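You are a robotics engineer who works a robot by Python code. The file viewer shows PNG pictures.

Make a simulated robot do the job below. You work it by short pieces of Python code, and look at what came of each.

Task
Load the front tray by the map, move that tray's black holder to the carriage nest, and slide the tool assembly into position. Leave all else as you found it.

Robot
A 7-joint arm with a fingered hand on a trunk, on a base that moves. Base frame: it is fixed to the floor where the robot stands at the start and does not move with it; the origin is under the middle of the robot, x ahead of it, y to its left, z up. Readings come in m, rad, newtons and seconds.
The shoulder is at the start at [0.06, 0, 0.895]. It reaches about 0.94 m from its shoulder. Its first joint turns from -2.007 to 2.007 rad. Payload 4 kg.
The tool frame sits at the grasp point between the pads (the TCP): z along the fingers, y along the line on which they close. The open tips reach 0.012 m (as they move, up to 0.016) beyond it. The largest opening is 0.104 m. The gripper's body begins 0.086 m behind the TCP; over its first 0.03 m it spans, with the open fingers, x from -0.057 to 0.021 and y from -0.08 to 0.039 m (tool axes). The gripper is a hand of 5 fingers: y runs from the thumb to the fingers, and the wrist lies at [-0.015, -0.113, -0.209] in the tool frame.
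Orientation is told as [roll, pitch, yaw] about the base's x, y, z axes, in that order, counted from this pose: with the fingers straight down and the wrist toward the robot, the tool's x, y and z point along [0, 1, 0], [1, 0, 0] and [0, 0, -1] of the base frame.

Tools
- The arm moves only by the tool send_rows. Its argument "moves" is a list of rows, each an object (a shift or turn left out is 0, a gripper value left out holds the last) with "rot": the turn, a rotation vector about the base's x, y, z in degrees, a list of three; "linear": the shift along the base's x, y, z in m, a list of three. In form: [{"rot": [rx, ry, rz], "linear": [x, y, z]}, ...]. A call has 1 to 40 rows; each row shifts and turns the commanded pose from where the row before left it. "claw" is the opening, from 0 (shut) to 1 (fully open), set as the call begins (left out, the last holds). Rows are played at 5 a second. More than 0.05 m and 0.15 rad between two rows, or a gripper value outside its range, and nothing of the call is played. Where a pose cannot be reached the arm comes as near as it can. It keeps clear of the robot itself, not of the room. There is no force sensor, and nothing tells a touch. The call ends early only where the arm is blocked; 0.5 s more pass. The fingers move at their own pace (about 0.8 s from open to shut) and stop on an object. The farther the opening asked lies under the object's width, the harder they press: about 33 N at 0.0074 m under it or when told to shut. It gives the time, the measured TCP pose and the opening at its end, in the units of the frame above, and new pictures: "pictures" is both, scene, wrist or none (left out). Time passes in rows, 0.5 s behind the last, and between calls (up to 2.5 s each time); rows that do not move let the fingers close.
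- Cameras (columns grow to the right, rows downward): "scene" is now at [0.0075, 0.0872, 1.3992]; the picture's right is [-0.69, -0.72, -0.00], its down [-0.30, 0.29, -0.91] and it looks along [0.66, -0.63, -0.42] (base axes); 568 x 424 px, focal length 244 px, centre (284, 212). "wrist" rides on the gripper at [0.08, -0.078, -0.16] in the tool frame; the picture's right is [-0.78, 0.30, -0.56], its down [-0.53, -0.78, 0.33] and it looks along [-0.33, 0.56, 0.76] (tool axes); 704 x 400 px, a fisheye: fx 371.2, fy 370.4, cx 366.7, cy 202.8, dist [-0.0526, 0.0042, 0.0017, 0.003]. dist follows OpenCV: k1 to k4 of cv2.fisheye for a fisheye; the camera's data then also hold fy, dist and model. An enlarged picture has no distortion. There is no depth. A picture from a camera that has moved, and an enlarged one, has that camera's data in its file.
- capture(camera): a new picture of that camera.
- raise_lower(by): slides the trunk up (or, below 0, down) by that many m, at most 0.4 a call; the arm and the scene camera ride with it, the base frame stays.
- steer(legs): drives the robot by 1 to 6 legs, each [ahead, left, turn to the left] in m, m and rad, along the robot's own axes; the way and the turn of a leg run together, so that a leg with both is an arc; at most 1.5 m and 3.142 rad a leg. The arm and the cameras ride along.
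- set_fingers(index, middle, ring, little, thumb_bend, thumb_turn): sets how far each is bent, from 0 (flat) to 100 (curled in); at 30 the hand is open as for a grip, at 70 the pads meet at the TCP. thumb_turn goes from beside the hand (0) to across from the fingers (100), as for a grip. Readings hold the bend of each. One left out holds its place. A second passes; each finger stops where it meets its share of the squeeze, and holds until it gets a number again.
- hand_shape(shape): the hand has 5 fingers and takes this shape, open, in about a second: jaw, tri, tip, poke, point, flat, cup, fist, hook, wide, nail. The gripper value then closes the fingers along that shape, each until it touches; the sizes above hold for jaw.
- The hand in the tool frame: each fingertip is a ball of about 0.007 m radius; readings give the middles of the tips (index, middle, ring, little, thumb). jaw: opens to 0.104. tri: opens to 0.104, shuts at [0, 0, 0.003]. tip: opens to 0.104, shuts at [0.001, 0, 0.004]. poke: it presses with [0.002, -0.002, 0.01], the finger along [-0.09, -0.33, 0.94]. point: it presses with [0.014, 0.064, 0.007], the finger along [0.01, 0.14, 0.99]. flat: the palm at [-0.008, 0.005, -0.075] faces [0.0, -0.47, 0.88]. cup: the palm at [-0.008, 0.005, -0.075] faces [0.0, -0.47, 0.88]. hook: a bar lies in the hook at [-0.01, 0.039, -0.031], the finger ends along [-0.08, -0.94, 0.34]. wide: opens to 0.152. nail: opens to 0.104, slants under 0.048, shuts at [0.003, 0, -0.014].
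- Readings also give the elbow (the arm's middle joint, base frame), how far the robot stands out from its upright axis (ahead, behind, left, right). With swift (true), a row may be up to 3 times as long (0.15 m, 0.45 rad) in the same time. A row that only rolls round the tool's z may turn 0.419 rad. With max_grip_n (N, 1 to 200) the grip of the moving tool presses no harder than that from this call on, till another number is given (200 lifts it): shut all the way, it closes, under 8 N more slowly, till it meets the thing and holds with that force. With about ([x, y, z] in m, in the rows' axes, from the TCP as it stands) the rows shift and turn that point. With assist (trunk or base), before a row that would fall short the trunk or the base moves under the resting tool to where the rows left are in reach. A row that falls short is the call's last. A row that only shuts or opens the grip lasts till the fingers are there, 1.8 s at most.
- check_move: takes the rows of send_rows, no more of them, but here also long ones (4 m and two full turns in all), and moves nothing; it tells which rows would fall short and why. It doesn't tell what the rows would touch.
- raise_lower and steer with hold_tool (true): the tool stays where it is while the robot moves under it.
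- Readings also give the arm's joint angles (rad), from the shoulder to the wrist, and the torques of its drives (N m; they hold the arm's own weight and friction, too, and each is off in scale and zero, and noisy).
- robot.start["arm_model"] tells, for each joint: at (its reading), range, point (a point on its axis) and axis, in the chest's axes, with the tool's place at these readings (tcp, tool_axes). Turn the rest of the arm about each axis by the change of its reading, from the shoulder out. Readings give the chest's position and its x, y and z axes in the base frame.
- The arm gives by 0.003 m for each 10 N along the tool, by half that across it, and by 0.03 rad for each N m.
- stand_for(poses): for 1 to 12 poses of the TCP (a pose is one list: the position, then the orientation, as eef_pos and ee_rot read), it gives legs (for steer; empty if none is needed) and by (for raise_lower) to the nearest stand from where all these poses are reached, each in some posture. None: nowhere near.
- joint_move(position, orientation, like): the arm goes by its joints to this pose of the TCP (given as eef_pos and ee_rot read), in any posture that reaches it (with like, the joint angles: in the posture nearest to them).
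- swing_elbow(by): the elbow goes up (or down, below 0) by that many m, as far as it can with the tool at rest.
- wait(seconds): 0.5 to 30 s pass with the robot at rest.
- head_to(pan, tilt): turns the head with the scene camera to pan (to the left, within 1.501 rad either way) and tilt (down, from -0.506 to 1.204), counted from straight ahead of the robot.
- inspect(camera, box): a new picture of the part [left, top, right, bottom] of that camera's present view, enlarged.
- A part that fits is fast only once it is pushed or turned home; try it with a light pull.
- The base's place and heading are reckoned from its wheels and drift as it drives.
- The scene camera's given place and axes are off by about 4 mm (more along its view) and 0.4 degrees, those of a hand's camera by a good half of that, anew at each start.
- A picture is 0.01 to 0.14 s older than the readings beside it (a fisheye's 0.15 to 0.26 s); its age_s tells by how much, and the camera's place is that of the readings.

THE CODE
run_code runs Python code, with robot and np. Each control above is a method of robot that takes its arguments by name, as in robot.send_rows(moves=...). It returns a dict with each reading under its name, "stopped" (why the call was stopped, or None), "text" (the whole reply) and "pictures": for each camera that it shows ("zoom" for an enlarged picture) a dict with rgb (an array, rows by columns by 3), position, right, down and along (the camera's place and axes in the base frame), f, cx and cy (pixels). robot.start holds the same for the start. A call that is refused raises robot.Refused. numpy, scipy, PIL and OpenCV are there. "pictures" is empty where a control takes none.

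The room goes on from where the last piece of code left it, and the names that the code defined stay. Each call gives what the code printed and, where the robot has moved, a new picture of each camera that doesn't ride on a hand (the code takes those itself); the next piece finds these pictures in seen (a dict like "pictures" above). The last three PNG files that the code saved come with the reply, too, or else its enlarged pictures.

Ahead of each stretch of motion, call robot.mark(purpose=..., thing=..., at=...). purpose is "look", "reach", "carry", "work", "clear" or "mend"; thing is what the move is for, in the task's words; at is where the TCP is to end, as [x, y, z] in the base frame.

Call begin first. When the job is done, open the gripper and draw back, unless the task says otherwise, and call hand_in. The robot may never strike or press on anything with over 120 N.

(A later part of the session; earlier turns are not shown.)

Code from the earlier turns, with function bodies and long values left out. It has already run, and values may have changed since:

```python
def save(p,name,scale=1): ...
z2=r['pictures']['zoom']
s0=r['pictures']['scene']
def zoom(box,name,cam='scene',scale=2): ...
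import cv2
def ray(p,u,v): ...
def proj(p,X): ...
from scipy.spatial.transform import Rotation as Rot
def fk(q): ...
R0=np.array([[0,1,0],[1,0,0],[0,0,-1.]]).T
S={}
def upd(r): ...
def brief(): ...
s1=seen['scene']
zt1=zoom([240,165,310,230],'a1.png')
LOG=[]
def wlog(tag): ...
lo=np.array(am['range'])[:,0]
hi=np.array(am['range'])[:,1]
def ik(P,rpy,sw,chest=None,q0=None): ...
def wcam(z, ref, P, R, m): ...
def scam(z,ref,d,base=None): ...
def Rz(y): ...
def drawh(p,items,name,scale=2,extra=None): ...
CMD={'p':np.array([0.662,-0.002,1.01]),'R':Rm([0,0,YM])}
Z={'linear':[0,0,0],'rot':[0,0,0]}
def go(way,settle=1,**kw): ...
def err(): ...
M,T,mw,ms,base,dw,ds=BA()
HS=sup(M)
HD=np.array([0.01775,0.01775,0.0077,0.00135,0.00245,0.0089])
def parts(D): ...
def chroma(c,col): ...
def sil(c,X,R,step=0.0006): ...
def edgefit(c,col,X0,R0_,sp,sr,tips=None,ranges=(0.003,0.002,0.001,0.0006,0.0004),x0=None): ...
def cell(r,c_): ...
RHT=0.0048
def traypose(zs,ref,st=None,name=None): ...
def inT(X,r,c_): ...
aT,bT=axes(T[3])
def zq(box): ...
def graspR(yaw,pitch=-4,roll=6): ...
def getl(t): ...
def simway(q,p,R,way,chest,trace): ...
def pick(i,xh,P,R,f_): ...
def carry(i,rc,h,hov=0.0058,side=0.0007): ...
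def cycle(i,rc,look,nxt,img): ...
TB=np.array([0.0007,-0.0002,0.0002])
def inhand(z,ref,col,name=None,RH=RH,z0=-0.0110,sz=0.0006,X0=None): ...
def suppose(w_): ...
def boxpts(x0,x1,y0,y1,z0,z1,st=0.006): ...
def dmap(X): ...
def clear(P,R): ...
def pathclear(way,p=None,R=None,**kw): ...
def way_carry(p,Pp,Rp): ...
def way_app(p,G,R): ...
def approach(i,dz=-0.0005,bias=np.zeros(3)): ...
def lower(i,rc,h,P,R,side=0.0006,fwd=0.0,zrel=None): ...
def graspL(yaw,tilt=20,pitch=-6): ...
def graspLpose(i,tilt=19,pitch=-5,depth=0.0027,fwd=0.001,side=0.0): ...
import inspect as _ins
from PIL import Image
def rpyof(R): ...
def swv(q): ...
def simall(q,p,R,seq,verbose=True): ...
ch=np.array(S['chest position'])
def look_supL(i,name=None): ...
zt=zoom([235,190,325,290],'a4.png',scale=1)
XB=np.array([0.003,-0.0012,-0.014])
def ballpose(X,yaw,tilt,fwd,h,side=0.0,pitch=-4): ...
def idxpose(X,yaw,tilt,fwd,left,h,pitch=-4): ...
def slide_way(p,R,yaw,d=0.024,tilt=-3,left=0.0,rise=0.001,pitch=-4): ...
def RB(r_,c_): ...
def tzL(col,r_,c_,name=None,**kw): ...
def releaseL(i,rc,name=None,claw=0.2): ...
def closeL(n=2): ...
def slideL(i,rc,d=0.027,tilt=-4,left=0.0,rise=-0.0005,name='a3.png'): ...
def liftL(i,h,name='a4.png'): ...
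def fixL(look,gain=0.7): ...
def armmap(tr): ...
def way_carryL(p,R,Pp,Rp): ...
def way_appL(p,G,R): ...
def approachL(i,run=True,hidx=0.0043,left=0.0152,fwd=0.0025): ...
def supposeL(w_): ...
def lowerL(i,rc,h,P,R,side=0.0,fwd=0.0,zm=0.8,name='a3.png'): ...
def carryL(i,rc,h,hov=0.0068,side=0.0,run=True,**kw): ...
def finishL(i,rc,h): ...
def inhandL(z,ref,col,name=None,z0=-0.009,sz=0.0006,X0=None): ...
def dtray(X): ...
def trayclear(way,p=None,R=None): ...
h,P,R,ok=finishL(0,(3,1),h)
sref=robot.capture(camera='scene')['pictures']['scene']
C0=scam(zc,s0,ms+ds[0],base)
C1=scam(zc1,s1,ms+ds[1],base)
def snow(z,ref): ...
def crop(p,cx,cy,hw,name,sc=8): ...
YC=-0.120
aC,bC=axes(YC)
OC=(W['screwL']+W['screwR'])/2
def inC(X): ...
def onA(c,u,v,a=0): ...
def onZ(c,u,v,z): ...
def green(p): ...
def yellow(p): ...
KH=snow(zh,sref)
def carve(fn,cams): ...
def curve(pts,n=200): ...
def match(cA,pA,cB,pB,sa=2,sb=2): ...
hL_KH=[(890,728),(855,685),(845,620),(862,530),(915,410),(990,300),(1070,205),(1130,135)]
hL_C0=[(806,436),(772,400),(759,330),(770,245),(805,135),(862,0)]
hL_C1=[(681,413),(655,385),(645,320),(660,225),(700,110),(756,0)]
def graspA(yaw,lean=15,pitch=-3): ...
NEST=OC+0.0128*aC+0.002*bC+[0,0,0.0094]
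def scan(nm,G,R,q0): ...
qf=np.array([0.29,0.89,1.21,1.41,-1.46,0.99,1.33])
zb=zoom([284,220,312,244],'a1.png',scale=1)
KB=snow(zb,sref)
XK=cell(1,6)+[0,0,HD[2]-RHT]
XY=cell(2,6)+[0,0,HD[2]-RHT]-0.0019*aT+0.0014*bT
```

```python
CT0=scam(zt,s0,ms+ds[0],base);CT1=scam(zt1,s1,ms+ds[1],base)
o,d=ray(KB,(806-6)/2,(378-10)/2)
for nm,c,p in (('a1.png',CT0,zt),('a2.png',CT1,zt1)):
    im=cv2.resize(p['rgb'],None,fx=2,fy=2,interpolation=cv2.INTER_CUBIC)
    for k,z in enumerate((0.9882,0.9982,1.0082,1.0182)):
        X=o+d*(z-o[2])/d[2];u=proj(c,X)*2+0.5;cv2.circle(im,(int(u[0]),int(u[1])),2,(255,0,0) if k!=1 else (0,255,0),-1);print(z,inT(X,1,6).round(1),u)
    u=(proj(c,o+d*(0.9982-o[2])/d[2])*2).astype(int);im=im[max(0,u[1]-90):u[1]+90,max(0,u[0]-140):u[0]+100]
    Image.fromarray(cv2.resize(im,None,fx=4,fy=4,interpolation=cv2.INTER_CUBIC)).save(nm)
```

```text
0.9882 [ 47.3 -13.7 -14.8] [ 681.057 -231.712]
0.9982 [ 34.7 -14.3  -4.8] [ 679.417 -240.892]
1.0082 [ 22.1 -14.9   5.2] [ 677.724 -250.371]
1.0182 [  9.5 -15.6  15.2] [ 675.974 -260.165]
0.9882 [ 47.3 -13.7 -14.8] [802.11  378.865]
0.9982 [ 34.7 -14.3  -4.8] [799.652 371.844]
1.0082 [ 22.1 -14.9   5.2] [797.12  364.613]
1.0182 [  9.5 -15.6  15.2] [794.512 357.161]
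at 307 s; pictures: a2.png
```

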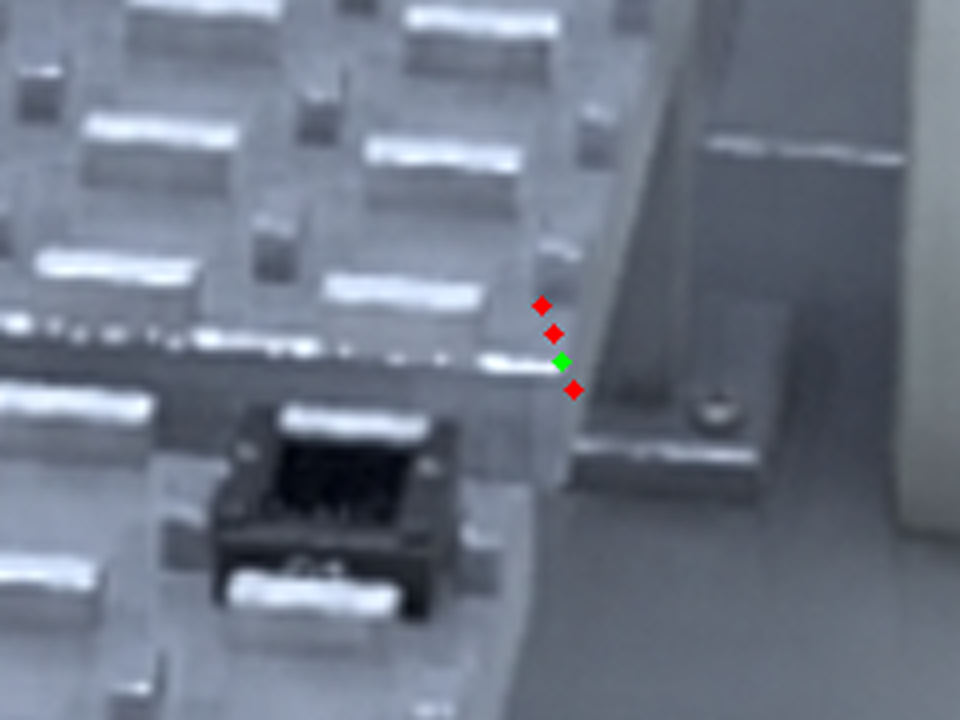

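```python
XK=cell(1,6)+[0,0,HD[2]-RHT]
RK=graspR(T[3],pitch=-1.5,roll=6)
XT155=np.array([0.003,-0.0163,-0.0149])  # thumb ball at claw 0.155
GK=XK+[0,0,-0.00045+0.0057]-0.0153*aT+0.0002*bT-RK@XT155   # thumb 15.3 mm before the middle, at rib depth
print(GK,(XK-GK)@RK*1000)
p=CMD['p'];HK=GK+[0,0,0.004]-TB
wayK=[([p[0],p[1],1.032],None,0.015),([0.915,0.235,1.037],graspR(T[3]+0.35,pitch=-2,roll=4),0.04),(HK+[0,0,0.026],RK,0.02),(HK,RK)]
tr=[];q1,_,_=simway(np.array(S['joint angles']),CMD['p'],CMD['R'],wayK,ch,tr);tr=np.array(tr)
print(pathclear(wayK).round(3)[::3],trayclear(wayK).round(3)[::2],armmap(tr),q1,swv(q1),np.minimum(tr-lo,hi-tr).min(),np.abs(tr[:,5]).min())
RN=graspA(YC,20);PN=NEST+[0,0,0.012]
wayN=[(GK+[0,0,0.03],RK,0.015),([0.935,0.16,1.10],graspR(T[3]-0.2,-2,6),0.05),([0.935,0.0,1.15],graspR(-0.9,-2,8),0.08),([0.915,-0.22,1.13],graspA(YC,14),0.08),(PN+[0,0,0.045],RN,0.03),(PN,RN)]
tr=[];q2,_,_=simway(q1,GK,RK,wayN,ch,tr);tr=np.array(tr)
print(pathclear(wayN,GK,RK).round(3)[::3],armmap(tr),q2,swv(q2),np.minimum(tr-lo,hi-tr).min(),np.abs(tr[:,5]).min(),len(tr))
for x in tr[::3]: print(x.round(2),(fk(x)[2][[3,5]]+ch).round(2).ravel())
```

```text
[0.934 0.175 0.996] [ 2.211 -1.143 -9.303]
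[0.079 0.086 0.091 0.086 0.078 0.072 0.068 0.067 0.065 0.065 0.063 0.058 0.047 0.033 0.022 0.015 0.014] [-0.009  0.006  0.019  0.023  0.024  0.025  0.025  0.026  0.027  0.027  0.028  0.027  0.025  0.021  0.015  0.002 -0.005] 0.036628390918565366 [-0.042  0.552  0.238  1.438 -0.488  0.536  0.7  ] 0.12941327398143007 0.6364327743530216 0.5359560853834793
[0.013 0.014 0.016 0.022 0.028 0.028 0.023 0.033 0.044 0.054 0.065 0.077 0.088 0.091 0.103 0.123 0.14  0.149 0.147 0.137 0.131] 0.06789434378726811 [ 0.361  0.803 -0.242  0.981 -0.474  0.861  1.538] -0.18160974466894325 0.7550815602684268 0.5465887545228675 21
[-0.04  0.55  0.24  1.43 -0.48  0.55  0.69] [0.5  0.06 1.34 0.81 0.15 1.21]
[-0.09  0.47  0.18  1.28 -0.49  0.81  0.82] [0.48 0.06 1.36 0.81 0.16 1.3 ]
[-0.06  0.44  0.05  1.2  -0.52  0.98  1.04] [0.47 0.06 1.36 0.82 0.1  1.33]
[-0.01  0.48 -0.07  1.12 -0.54  1.09  1.25] [0.48 0.05 1.35 0.83 0.03 1.34]
[ 0.07  0.58 -0.19  1.03 -0.55  1.18  1.46] [ 0.51  0.04  1.34  0.85 -0.04  1.33]
[ 0.25  0.7  -0.24  0.93 -0.49  1.1   1.52] [ 0.54 -0.    1.31  0.86 -0.15  1.3 ]
[ 0.37  0.79 -0.23  0.95 -0.47  0.9   1.51] [ 0.55 -0.04  1.29  0.85 -0.22  1.24]
at 307 s; pictures: none, as the robot has not moved
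```

```python
robot.mark(purpose='reach',thing='black holder',at=GK.tolist())
# keep the opening until the fingers are clear of the red holder
r=go(wayK[:1],settle=0,v1=0.012) if False else None
HK=GK+[0,0,0.0055]-TB
wayK=[([p[0],p[1],1.032],None,0.015),([0.915,0.235,1.037],graspR(T[3]+0.35,pitch=-2,roll=4),0.04),(HK+[0,0,0.024],RK,0.02),(HK,RK)]
r=go(wayK,settle=3,v1=0.002);brief();print(err())
_chroma=chroma
def chroma(c,col):
    if col!='K': return _chroma(c,col)
    im=cv2.GaussianBlur(c['rgb'].astype(np.float32),(0,0),0.7).mean(2)
    return np.clip(2.8+KG*np.log(KREF/(im+10)),2.8,None).astype(np.float32)
KG,KREF=4.0,110.
w_=wlog('t');zf=zq([320,190,440,310]);zt_=zq([180,60,440,400]);P,R,d,e=traypose([zt_,zf],w_);c=wcam(zf,w_,P,R,mw)
print('true-cmd',(P-CMD['p'])*1000,e,'holder in tool',(XK-P)@R*1000)
drawh(c,[(XK,Rz(T[3]))],'a3.png',1,extra=RB(1,6));save(zf,'a2.png',1);save(w_,'a1.png',2)
```

```text
t 311.2 pos [0.934, 0.1758, 1.0052] rot [0.105, -0.026, -0.12] gap 0.0218 q [-0.04, 0.546, 0.248, 1.433, -0.49, 0.546, 0.702] elbow [0.5016, 0.0574, 1.3452]
(array([0.001, 0.001, 0.003]), array([0., 0., 0.]))
true-cmd [1.205 0.103 3.261] (506, 0.097) holder in tool [ 0.956 -1.838 -0.831]
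at 311 s; pictures: scene, a3.png, a2.png, a1.png
```

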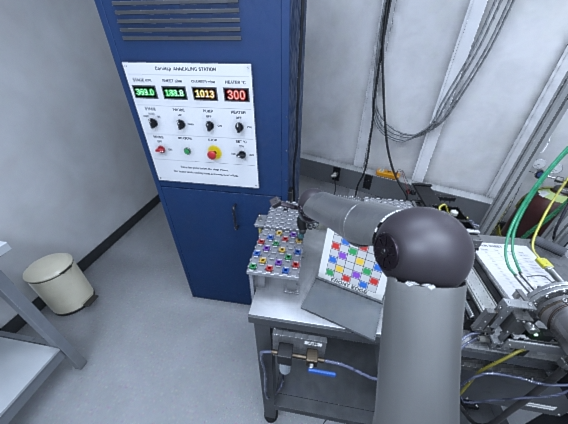

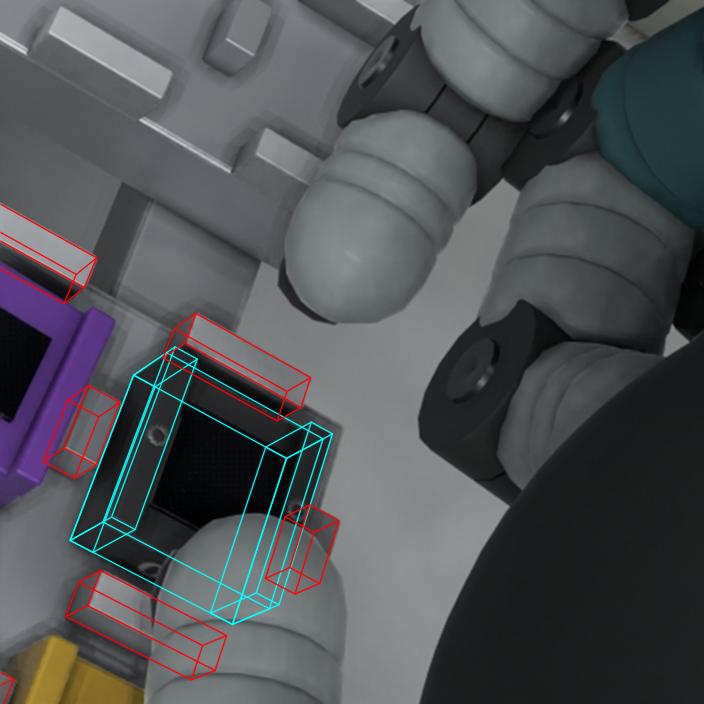

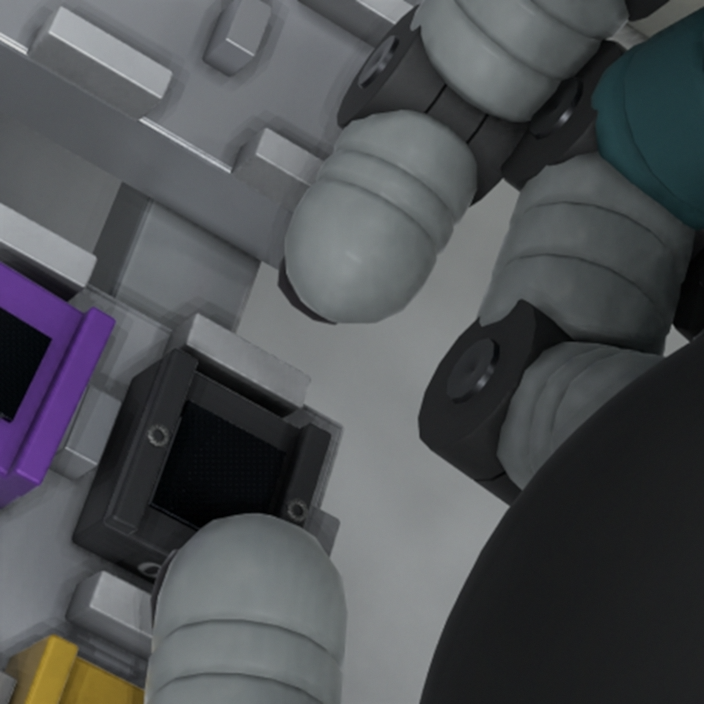

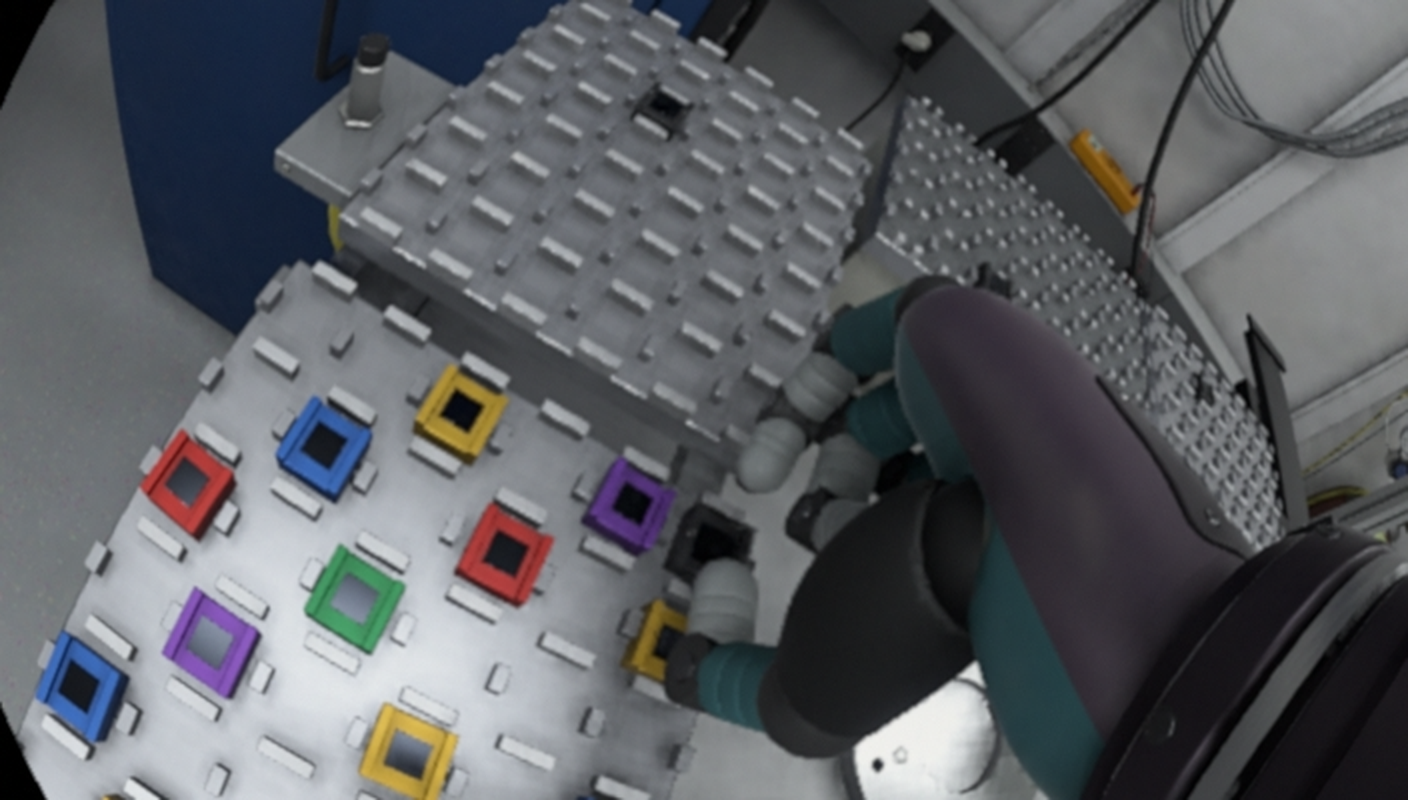

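```python
SCR=[]
for u in ((157,435),(296,508)):
    o,d=ray(c,*u);X=o+d*(XK[2]+0.00135-o[2])/d[2];SCR.append((X-XK)@Rz(T[3]));print(SCR[-1]*1000)
for u in ((187,401),(152,505),(281,452)):
    o,d=ray(c,*u);X=o+d*(XK[2]-o[2])/d[2];print('sample',(X-XK)@Rz(T[3])*1000)
BK=np.array([0.0011,0.0001,0.0020])
G1=GK+0.0006*bT-BK
r=go([(G1+[0,0,0.0014],None,0.001),(G1+0.0022*aT,None)],settle=3,claw=0.155,v0=0.002,v1=0.001,acc=0.001);print(r['finger_gap'],r['fingertips'][0],r['fingertips'][4],r['joint torques'],err())
def lookK(X0=None,name='a3.png'):
    w_=wlog('t');zf=zq([320,190,440,310]);zt_=zq([180,60,440,400]);P,R,d,e=traypose([zt_,zf],w_);c=wcam(zf,w_,P,R,mw)
    tips=P+np.array(S['fingertips'])[[0,4]]@R.T
    f_=edgefit(c,'K',X0,Rz(T[3]),[0.002,0.0015,1e-5],[1e-4,1e-4,0.1],tips)
    print('true-cmd',(P-CMD['p'])*1000,e,'P',P,'holder',inT(f_[0],1,6).round(1),np.degrees(f_[2]).round(1),f_[3],'in tool',(f_[0]-P)@R*1000,'tips',[inT(t,1,6).round(1) for t in tips])
    drawh(c,[f_[:2]],name,1);save(zf,'a2.png',1);return P,R,f_,c
P,R,f_,c=lookK(XK+0.001*aT)
```

```text
[0.122 7.493 1.35 ]
[ 0.285 -7.668  1.35 ]
sample [5.242 5.443 0.   ]
sample [-5.505  5.198  0.   ]
sample [ 5.269 -5.061  0.   ]
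0.0163 [0.0026, 0.0154, -0.0136] [0.0023, -0.0158, -0.0149] [0.22, -21.19, 0.53, -9.41, -0.48, -0.49, 0.03] (array([ 0.001, -0.   ,  0.001]), array([0., 0., 0.]))
true-cmd [ 1.041 -0.389  2.411] (487, 0.103) P [0.936 0.175 0.997] holder [-0.2 -0.   2.9] [-0.   0.  -0.1] (118, 271, 0.043) in tool [ 2.045 -3.576 -8.955] tips [array([18.7,  0. ,  8. ]), array([-12.5,  -0.4,   8.6])]
at 313 s; pictures: scene, a3.png, a2.png
```

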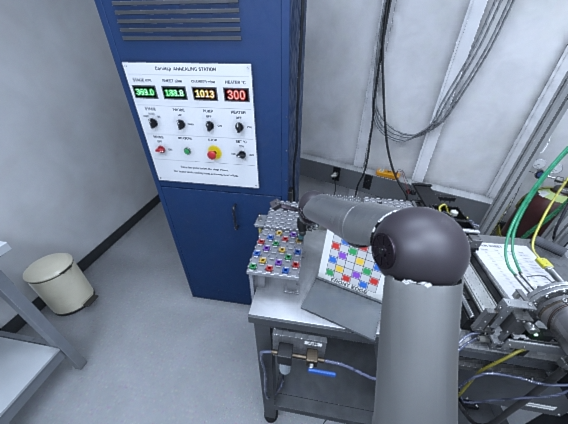

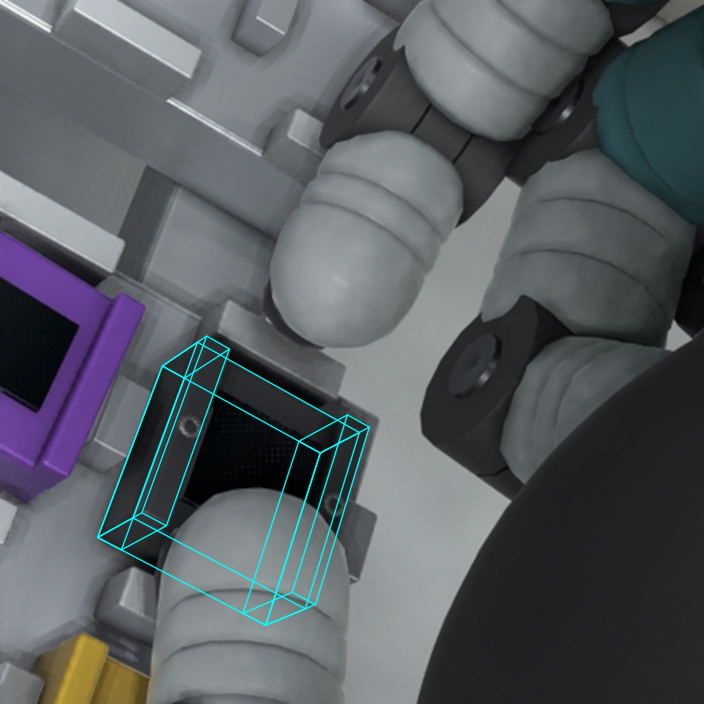

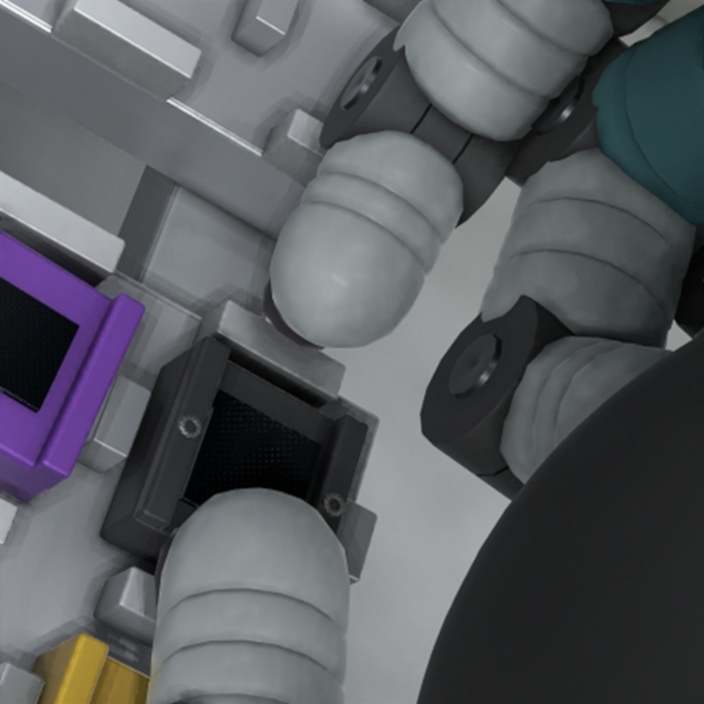

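```python
RK2=graspR(T[3],pitch=-2.7,roll=6);p=CMD['p'].copy();B=p+RK@XB
p1=B-0.0027*aT-RK2@XB;p2=p1+[0,0,-0.0019]
r=go([(p1,RK2,0.0006),(p2,RK2)],settle=3,v0=0.002,v1=0.001,acc=0.001);print(r['finger_gap'],r['fingertips'][0],r['fingertips'][4],r['joint torques'],err())
P,R,f_,c=lookK(XK)
```

```text
0.0163 [0.0026, 0.0154, -0.0136] [0.002, -0.0144, -0.0161] [-0.23, -18.41, 0.56, -8.25, -0.53, -0.3, -0.04] (array([0.   , 0.   , 0.004]), array([ 0.002,  0.008, -0.002]))
true-cmd [ 0.728 -0.348  3.56 ] (497, 0.095) P [0.933 0.175 0.996] holder [-0.3  0.   2.9] [-0.   0.  -0.4] (118, 271, 0.034) in tool [ 2.157 -0.834 -9.617] tips [array([15.8,  0. ,  7.5]), array([-14.1,  -0.8,   8.8])]
at 315 s; pictures: scene, a3.png, a2.png
```

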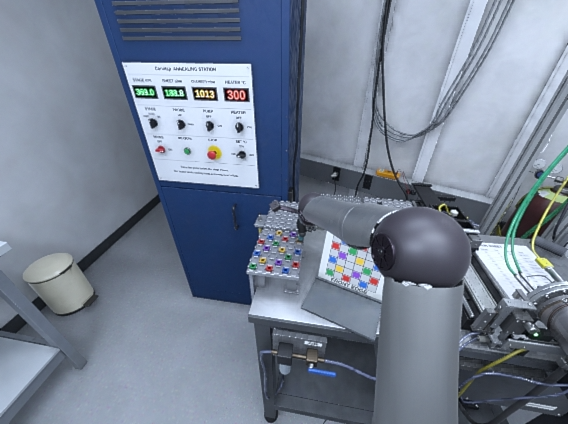

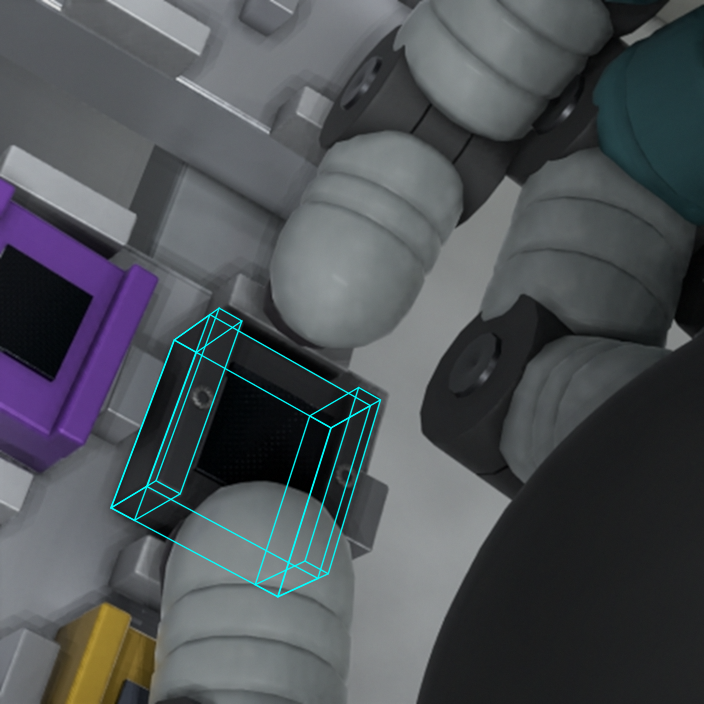

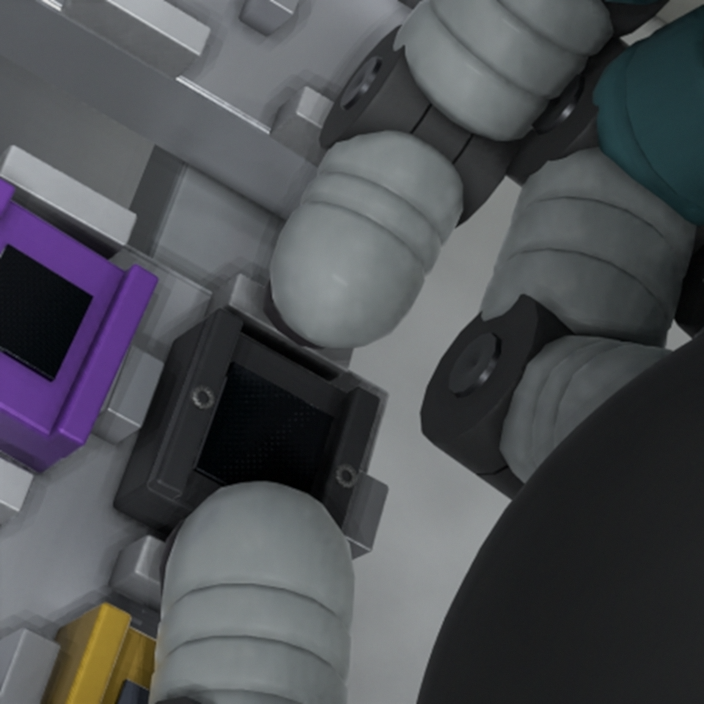

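```python
p=CMD['p'].copy()
r=go([(p+0.0008*aT+0.0005*bT+[0,0,0.0006],None,0.0005),(p+0.0030*aT+0.0006*bT+[0,0,0.0003],None)],settle=3,v0=0.001,v1=0.001,acc=0.0005);print(r['finger_gap'],r['fingertips'][0],r['fingertips'][4],r['joint torques'],err())
P,R,f_,c=lookK(XK+0.0015*aT)
def lookY(P,R,name=None):
    w_=LOG[-1][2];zy=zq([290,260,390,360]);cy=wcam(zy,w_,P,R,mw)
    fy=edgefit(cy,'Y',cell(2,6)+[0,0,HD[2]-RHT]-0.0025*aT+0.0014*bT,Rz(T[3]),[0.002,0.001,1e-4],[0.05,0.05,0.05],None,ranges=(0.002,0.001,0.0006,0.0004))
    print('yellow',inT(fy[0],2,6).round(1),np.degrees(fy[2]).round(1),fy[3])
    if name: drawh(cy,[fy[:2]],name,1)
lookY(P,R,'a4.png')
```

```text
0.0163 [0.0026, 0.0154, -0.0136] [0.0017, -0.0164, -0.0149] [0.62, -17.59, 0.71, -7.74, -0.45, -0.31, -0.04] (array([ 0.001, -0.001,  0.004]), array([ 0.003, -0.001, -0.001]))
true-cmd [ 0.779 -0.385  4.184] (486, 0.096) P [0.936 0.175 0.997] holder [1.  0.2 2.9] [-0.  0. -1.] (139, 271, 0.085) in tool [ 1.716 -2.508 -8.813] tips [array([18.7,  0.6,  8.5]), array([-13.1,  -0.4,   8.4])]
yellow [-2.7  0.5  2.9] [-0.6  0.3 -2.2] (128, 270, 0.071)
at 316 s; pictures: scene, a3.png, a2.png, a4.png
```

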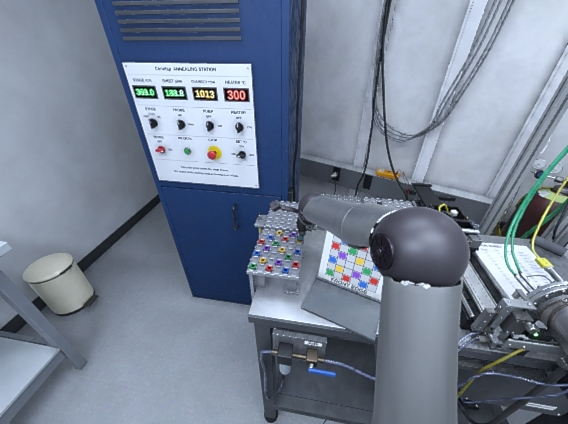

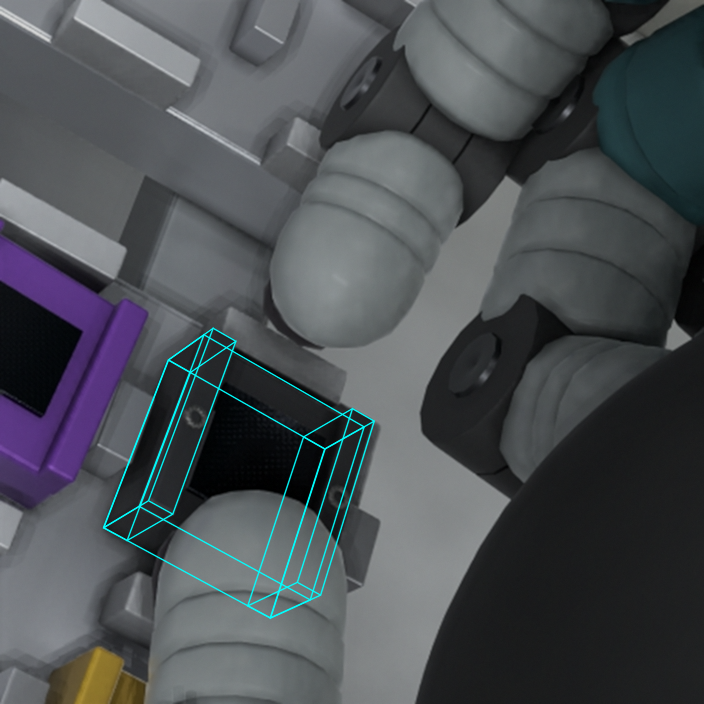

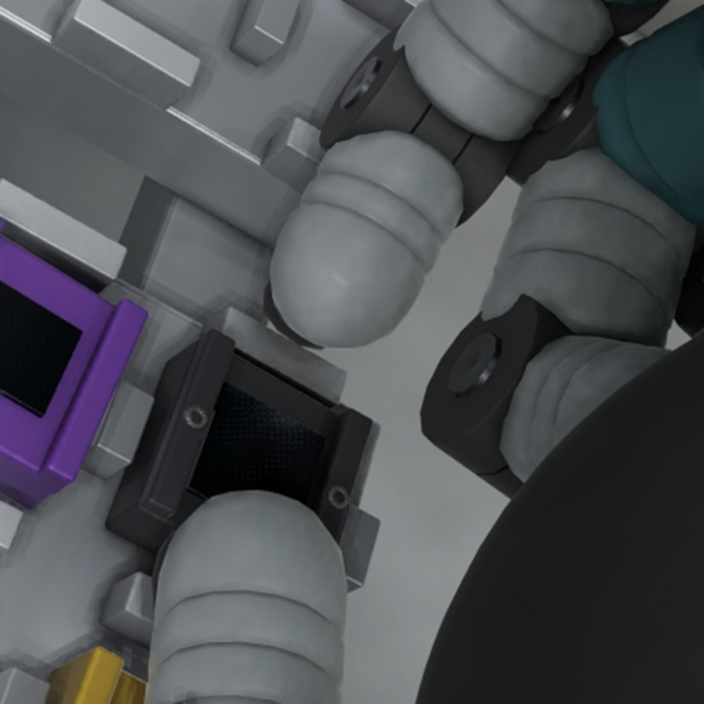

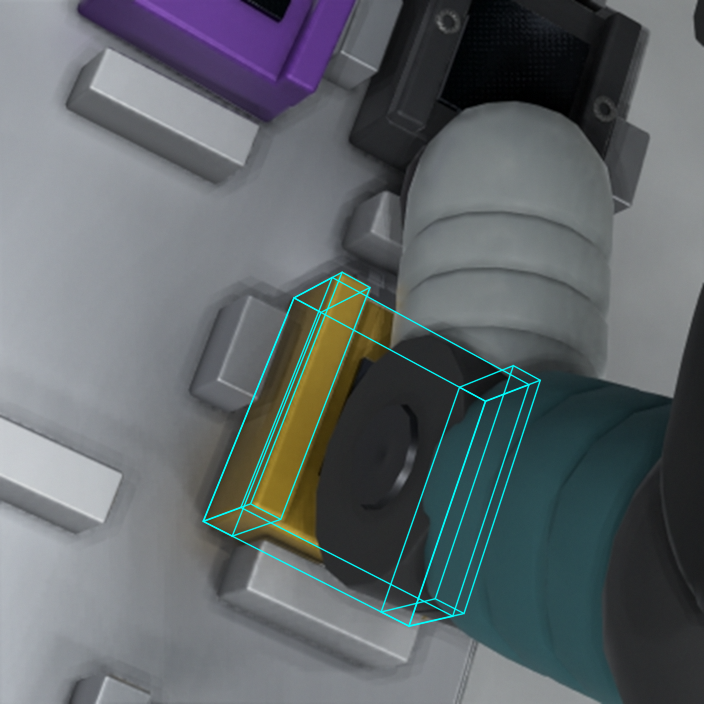

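```python
XT=np.array([0.002,-0.016,-0.015]);RK3=graspR(T[3],pitch=-0.2,roll=6);p=CMD['p'].copy();B=p+CMD['R']@XT
p1=B+0.0015*aT+[0,0,0.0004]-RK3@XT;print(clear(p1+[0,0,0.003],RK3))
r=go([(p1,RK3)],settle=3,v0=0.003,v1=0.003,acc=0.001);print(r['finger_gap'],r['fingertips'][0],r['fingertips'][4],r['joint torques'],err())
P,R,f_,c=lookK(XK+0.002*aT)
```

```text
0.013098190136914295
0.0167 [0.0026, 0.0154, -0.0136] [0.0029, -0.0173, -0.0152] [0.71, -17.98, 0.39, -7.81, -0.55, -0.34, 0.02] (array([ 0.   , -0.   ,  0.003]), array([-0.003,  0.002,  0.003]))
true-cmd [ 1.343 -0.275  3.782] (487, 0.102) P [0.938 0.175 0.996] holder [2.  0.6 2.9] [ 0.   0.  -1.4] (118, 271, 0.038) in tool [ 1.996 -3.372 -9.381] tips [array([20.8,  0.9,  7.1]), array([-11.9,   0.9,   8.8])]
at 318 s; pictures: scene, a3.png, a2.png
```

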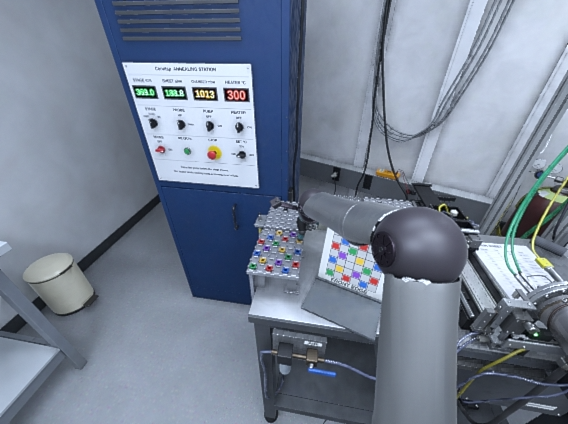

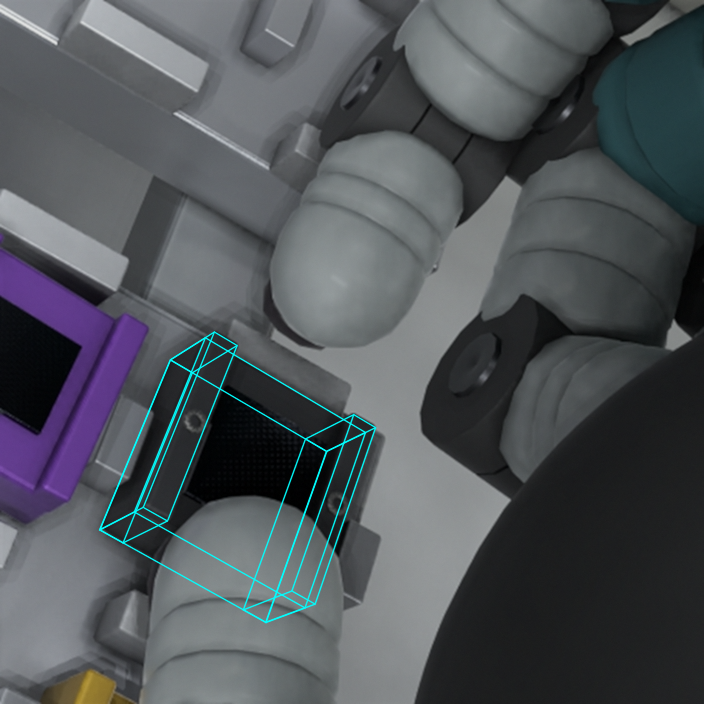

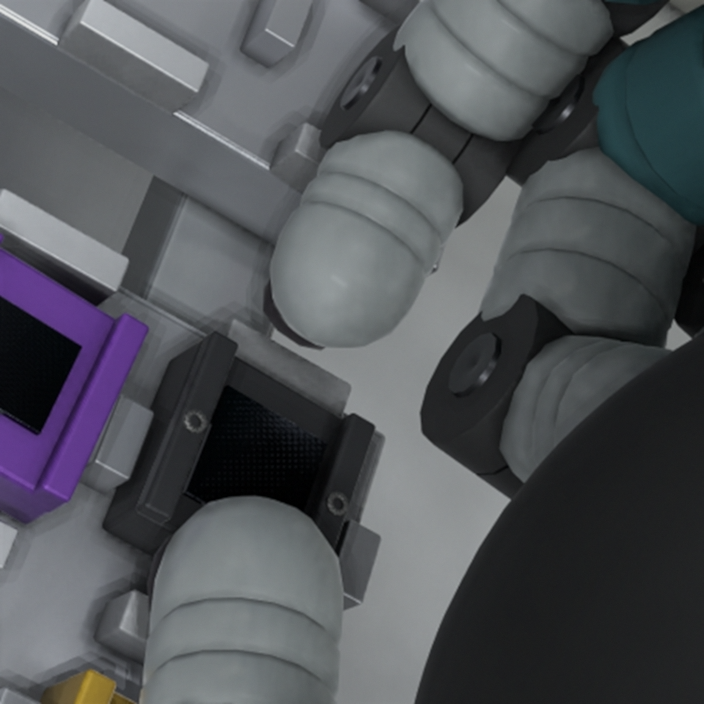

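```python
closeL(5)
P,R,f_,c=lookK(XK+0.0025*aT,'a1.png')
assert 0.0095<S['finger_gap']<0.016
robot.mark(purpose='carry',thing='black holder',at=(NEST+[0,0,0.004]).tolist())
p=CMD['p'].copy();r=go([(p+[0,0,0.004]-0.0012*aT,None,0.001),(p+[0,0,0.0115]-0.002*aT,None)],settle=3,v0=0.003,v1=0.002,acc=0.002);print(r['finger_gap'],r['fingertips'][0],r['fingertips'][4],err())
w_=wlog('c');zf=zq([320,190,440,310]);save(zf,'a2.png',1)
h=inhand(zf,w_,'K','a3.png',z0=-0.009,sz=0.0007);print(h[0]*1000,np.degrees(h[2]).round(1),h[3])
```

```text
closed t 319.2 0.0064 [0.004, 0.0079, -0.0127] [0.0018, -0.0145, -0.0154] [75.0, 94.0, 97.0, 98.0, 50.0, 100.0]
true-cmd [ 2.303 -0.558  3.927] (490, 0.104) P [0.939 0.175 0.996] holder [1.  0.7 2.9] [0.  0.  1.1] (91, 270, 0.052) in tool [ 2.22  -5.33  -9.215] tips [array([14.2,  2.1,  6.5]), array([-8.2, -0.4,  9. ])]
Traceback (most recent call last):
  File "code141", line 3, in <module>
    assert 0.0095<S['finger_gap']<0.016
           ^^^^^^^^^^^^^^^^^^^^^^^^^^^^
AssertionError
at 319 s; pictures: scene, a1.png, a2.png
```

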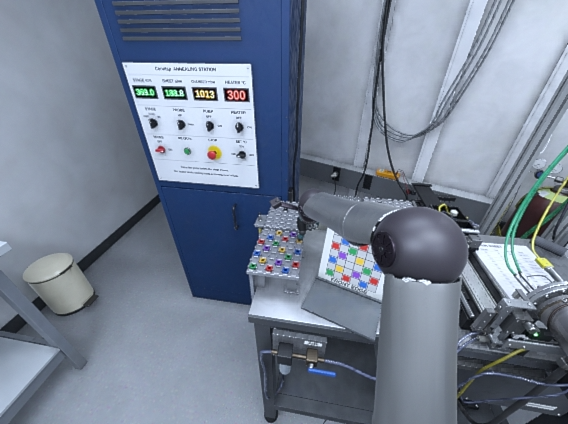

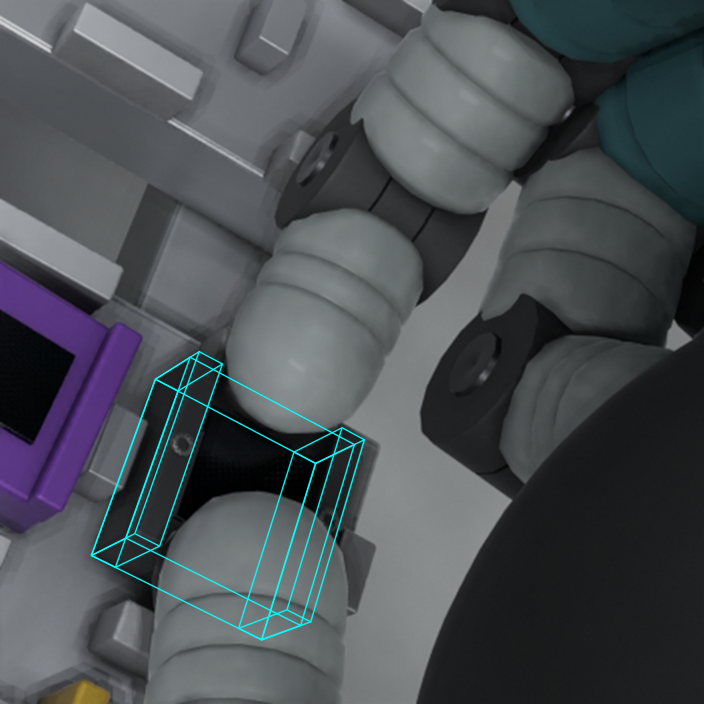

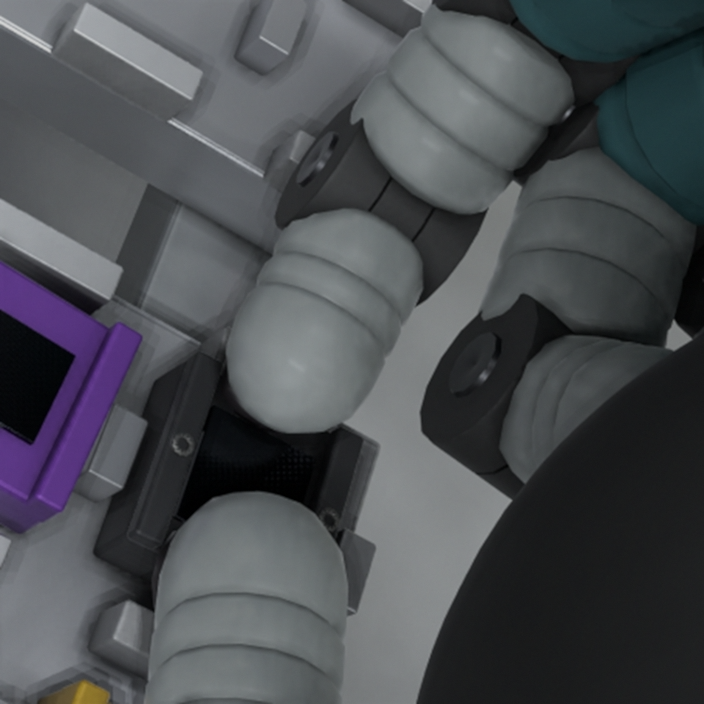

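```python
w_=wlog('c');zf=zq([320,190,440,310]);z5=zq([325,235,395,305]);save(np.clip((z5['rgb']/255.)**0.6*255,0,255).astype('uint8') if False else z5,'a1.png',1)
Image.fromarray(np.clip((z5['rgb']/255.)**0.6*255,0,255).astype('uint8')).save('a1.png')
tips=P+np.array(S['fingertips'])[[0,4]]@R.T
for rx in (0,-0.15,0.15):
    f2=edgefit(c,'K',XK+0.001*aT,Rz(T[3]),[0.002,0.0015,0.001],[0.1,0.3,0.1],tips,x0=[0,0,0.0005,0,rx,0],ranges=(0.002,0.001,0.0006,0.0004));print(inT(f2[0],1,6).round(1),np.degrees(f2[2]).round(1),f2[3],[proj(c,f2[0]+f2[1]@s).round(0) for s in SCR])
print(S['joint torques'],S['fingertips'])
zs=zoom([270,195,330,245],'a4.png',scale=2)
lookY(P,R)
```

```text
[1.2 0.6 2.6] [0.3 1.9 0.6] (93, 271, 0.019) [array([182., 443.]), array([327., 518.])]
[1.3 0.6 2.5] [0.2 1.7 0.6] (93, 271, 0.022) [array([182., 443.]), array([327., 518.])]
[1.2 0.6 2.5] [0.3 1.6 0.7] (94, 270, 0.026) [array([182., 444.]), array([327., 518.])]
[0.65, -18.67, 0.19, -7.44, -0.64, -0.3, -0.07] [[0.004, 0.0079, -0.0127], [-0.0092, -0.0031, -0.0489], [-0.0247, -0.0062, -0.058], [-0.0362, -0.0075, -0.0643], [0.0018, -0.0145, -0.0154]]
yellow [-2.6  0.4  2.9] [ 0.5  0.9 -1.7] (151, 270, 0.06)
at 319 s; pictures: a1.png, a4.png
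```

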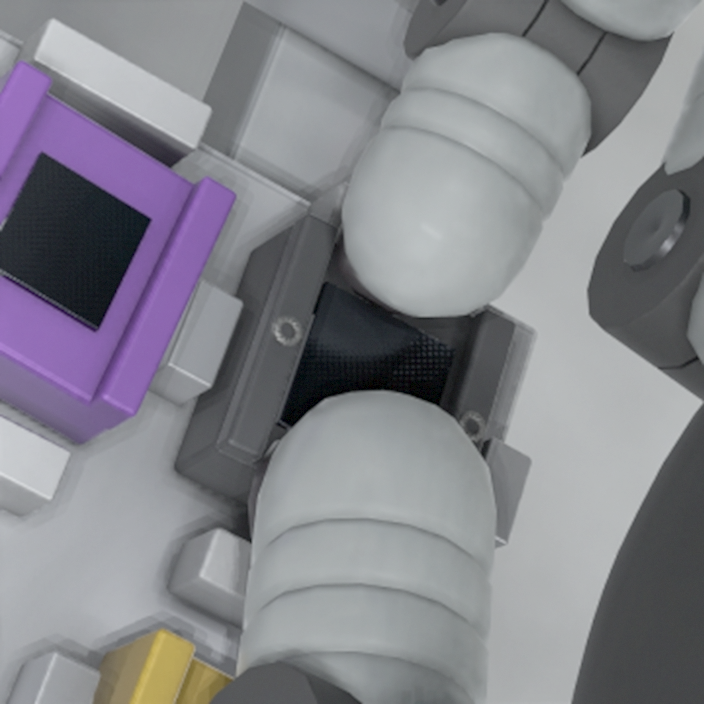

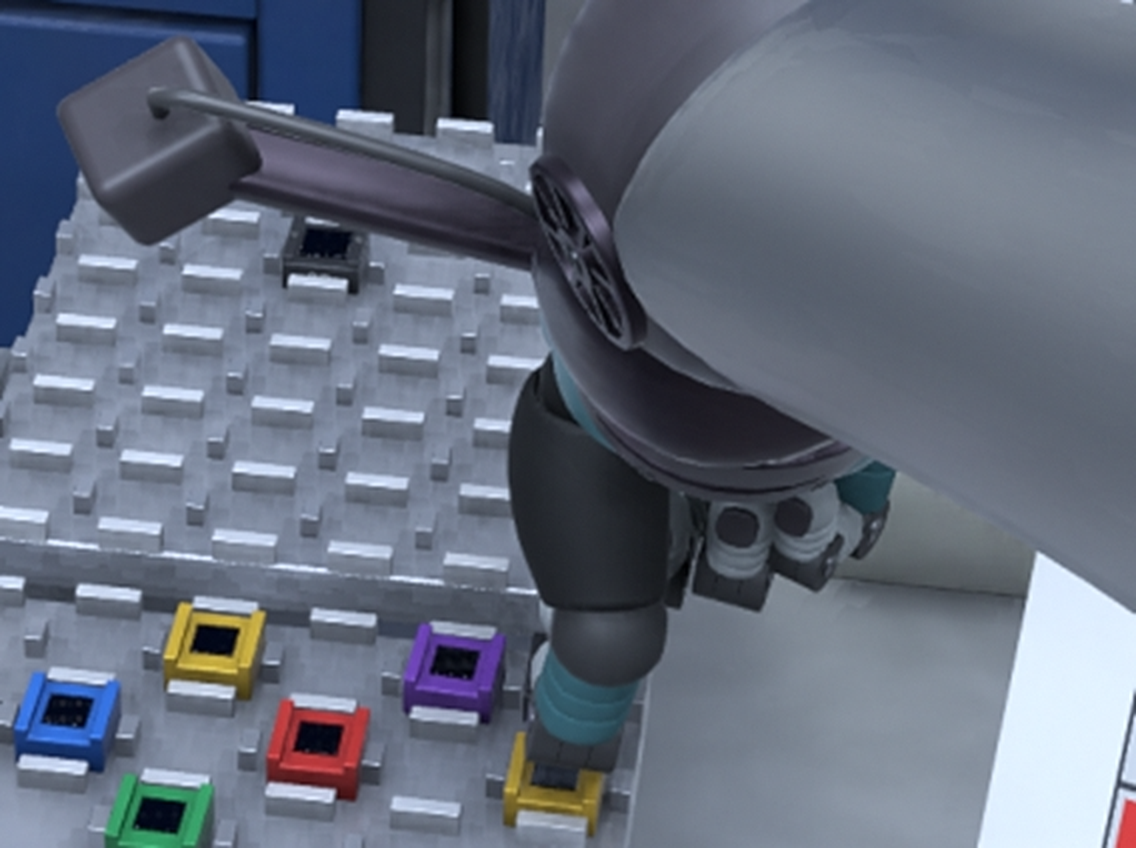

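```python
robot.mark(purpose='mend',thing='black holder',at=CMD['p'].tolist())
p=CMD['p'].copy();mv=lambda v:{'linear':np.asarray(v,float).tolist(),'rot':[0,0,0]}
steps=[np.zeros(3),0.0013*aT,0.0013*aT,np.array([0,0,0.002]),np.array([0,0,0.0025])-0.0008*aT,-0.002*aT+[0,0,0.0005],-0.0018*aT]
r=upd(robot.send_rows(moves=[mv(s) for s in steps]+[Z,Z],claw=0.16));CMD['p']=p+np.sum(steps,0)
print(r['finger_gap'],r['fingertips'][0],r['fingertips'][4],r['joint torques'],err())
P,R,f_,c=lookK(XK+0.0025*aT);lookY(P,R)
```

```text
0.017 [0.0028, 0.0163, -0.0132] [0.0029, -0.0158, -0.0153] [-0.07, -21.83, 0.63, -9.35, -0.52, -0.54, 0.05] (array([ 0.001, -0.   ,  0.001]), array([-0.003,  0.002,  0.002]))
true-cmd [ 2.263 -0.349  1.735] (495, 0.102) P [0.937 0.176 0.999] holder [1.3 0.5 2.9] [0.  0.  0.6] (114, 270, 0.063) in tool [ 1.542 -2.95  -6.46 ] tips [array([20.6,  1.1,  9.7]), array([-11.5,   1. ,  11.9])]
yellow [-2.6  0.4  2.9] [ 0.7  1.2 -1.9] (138, 270, 0.062)
at 322 s; pictures: scene, a3.png, a2.png
```

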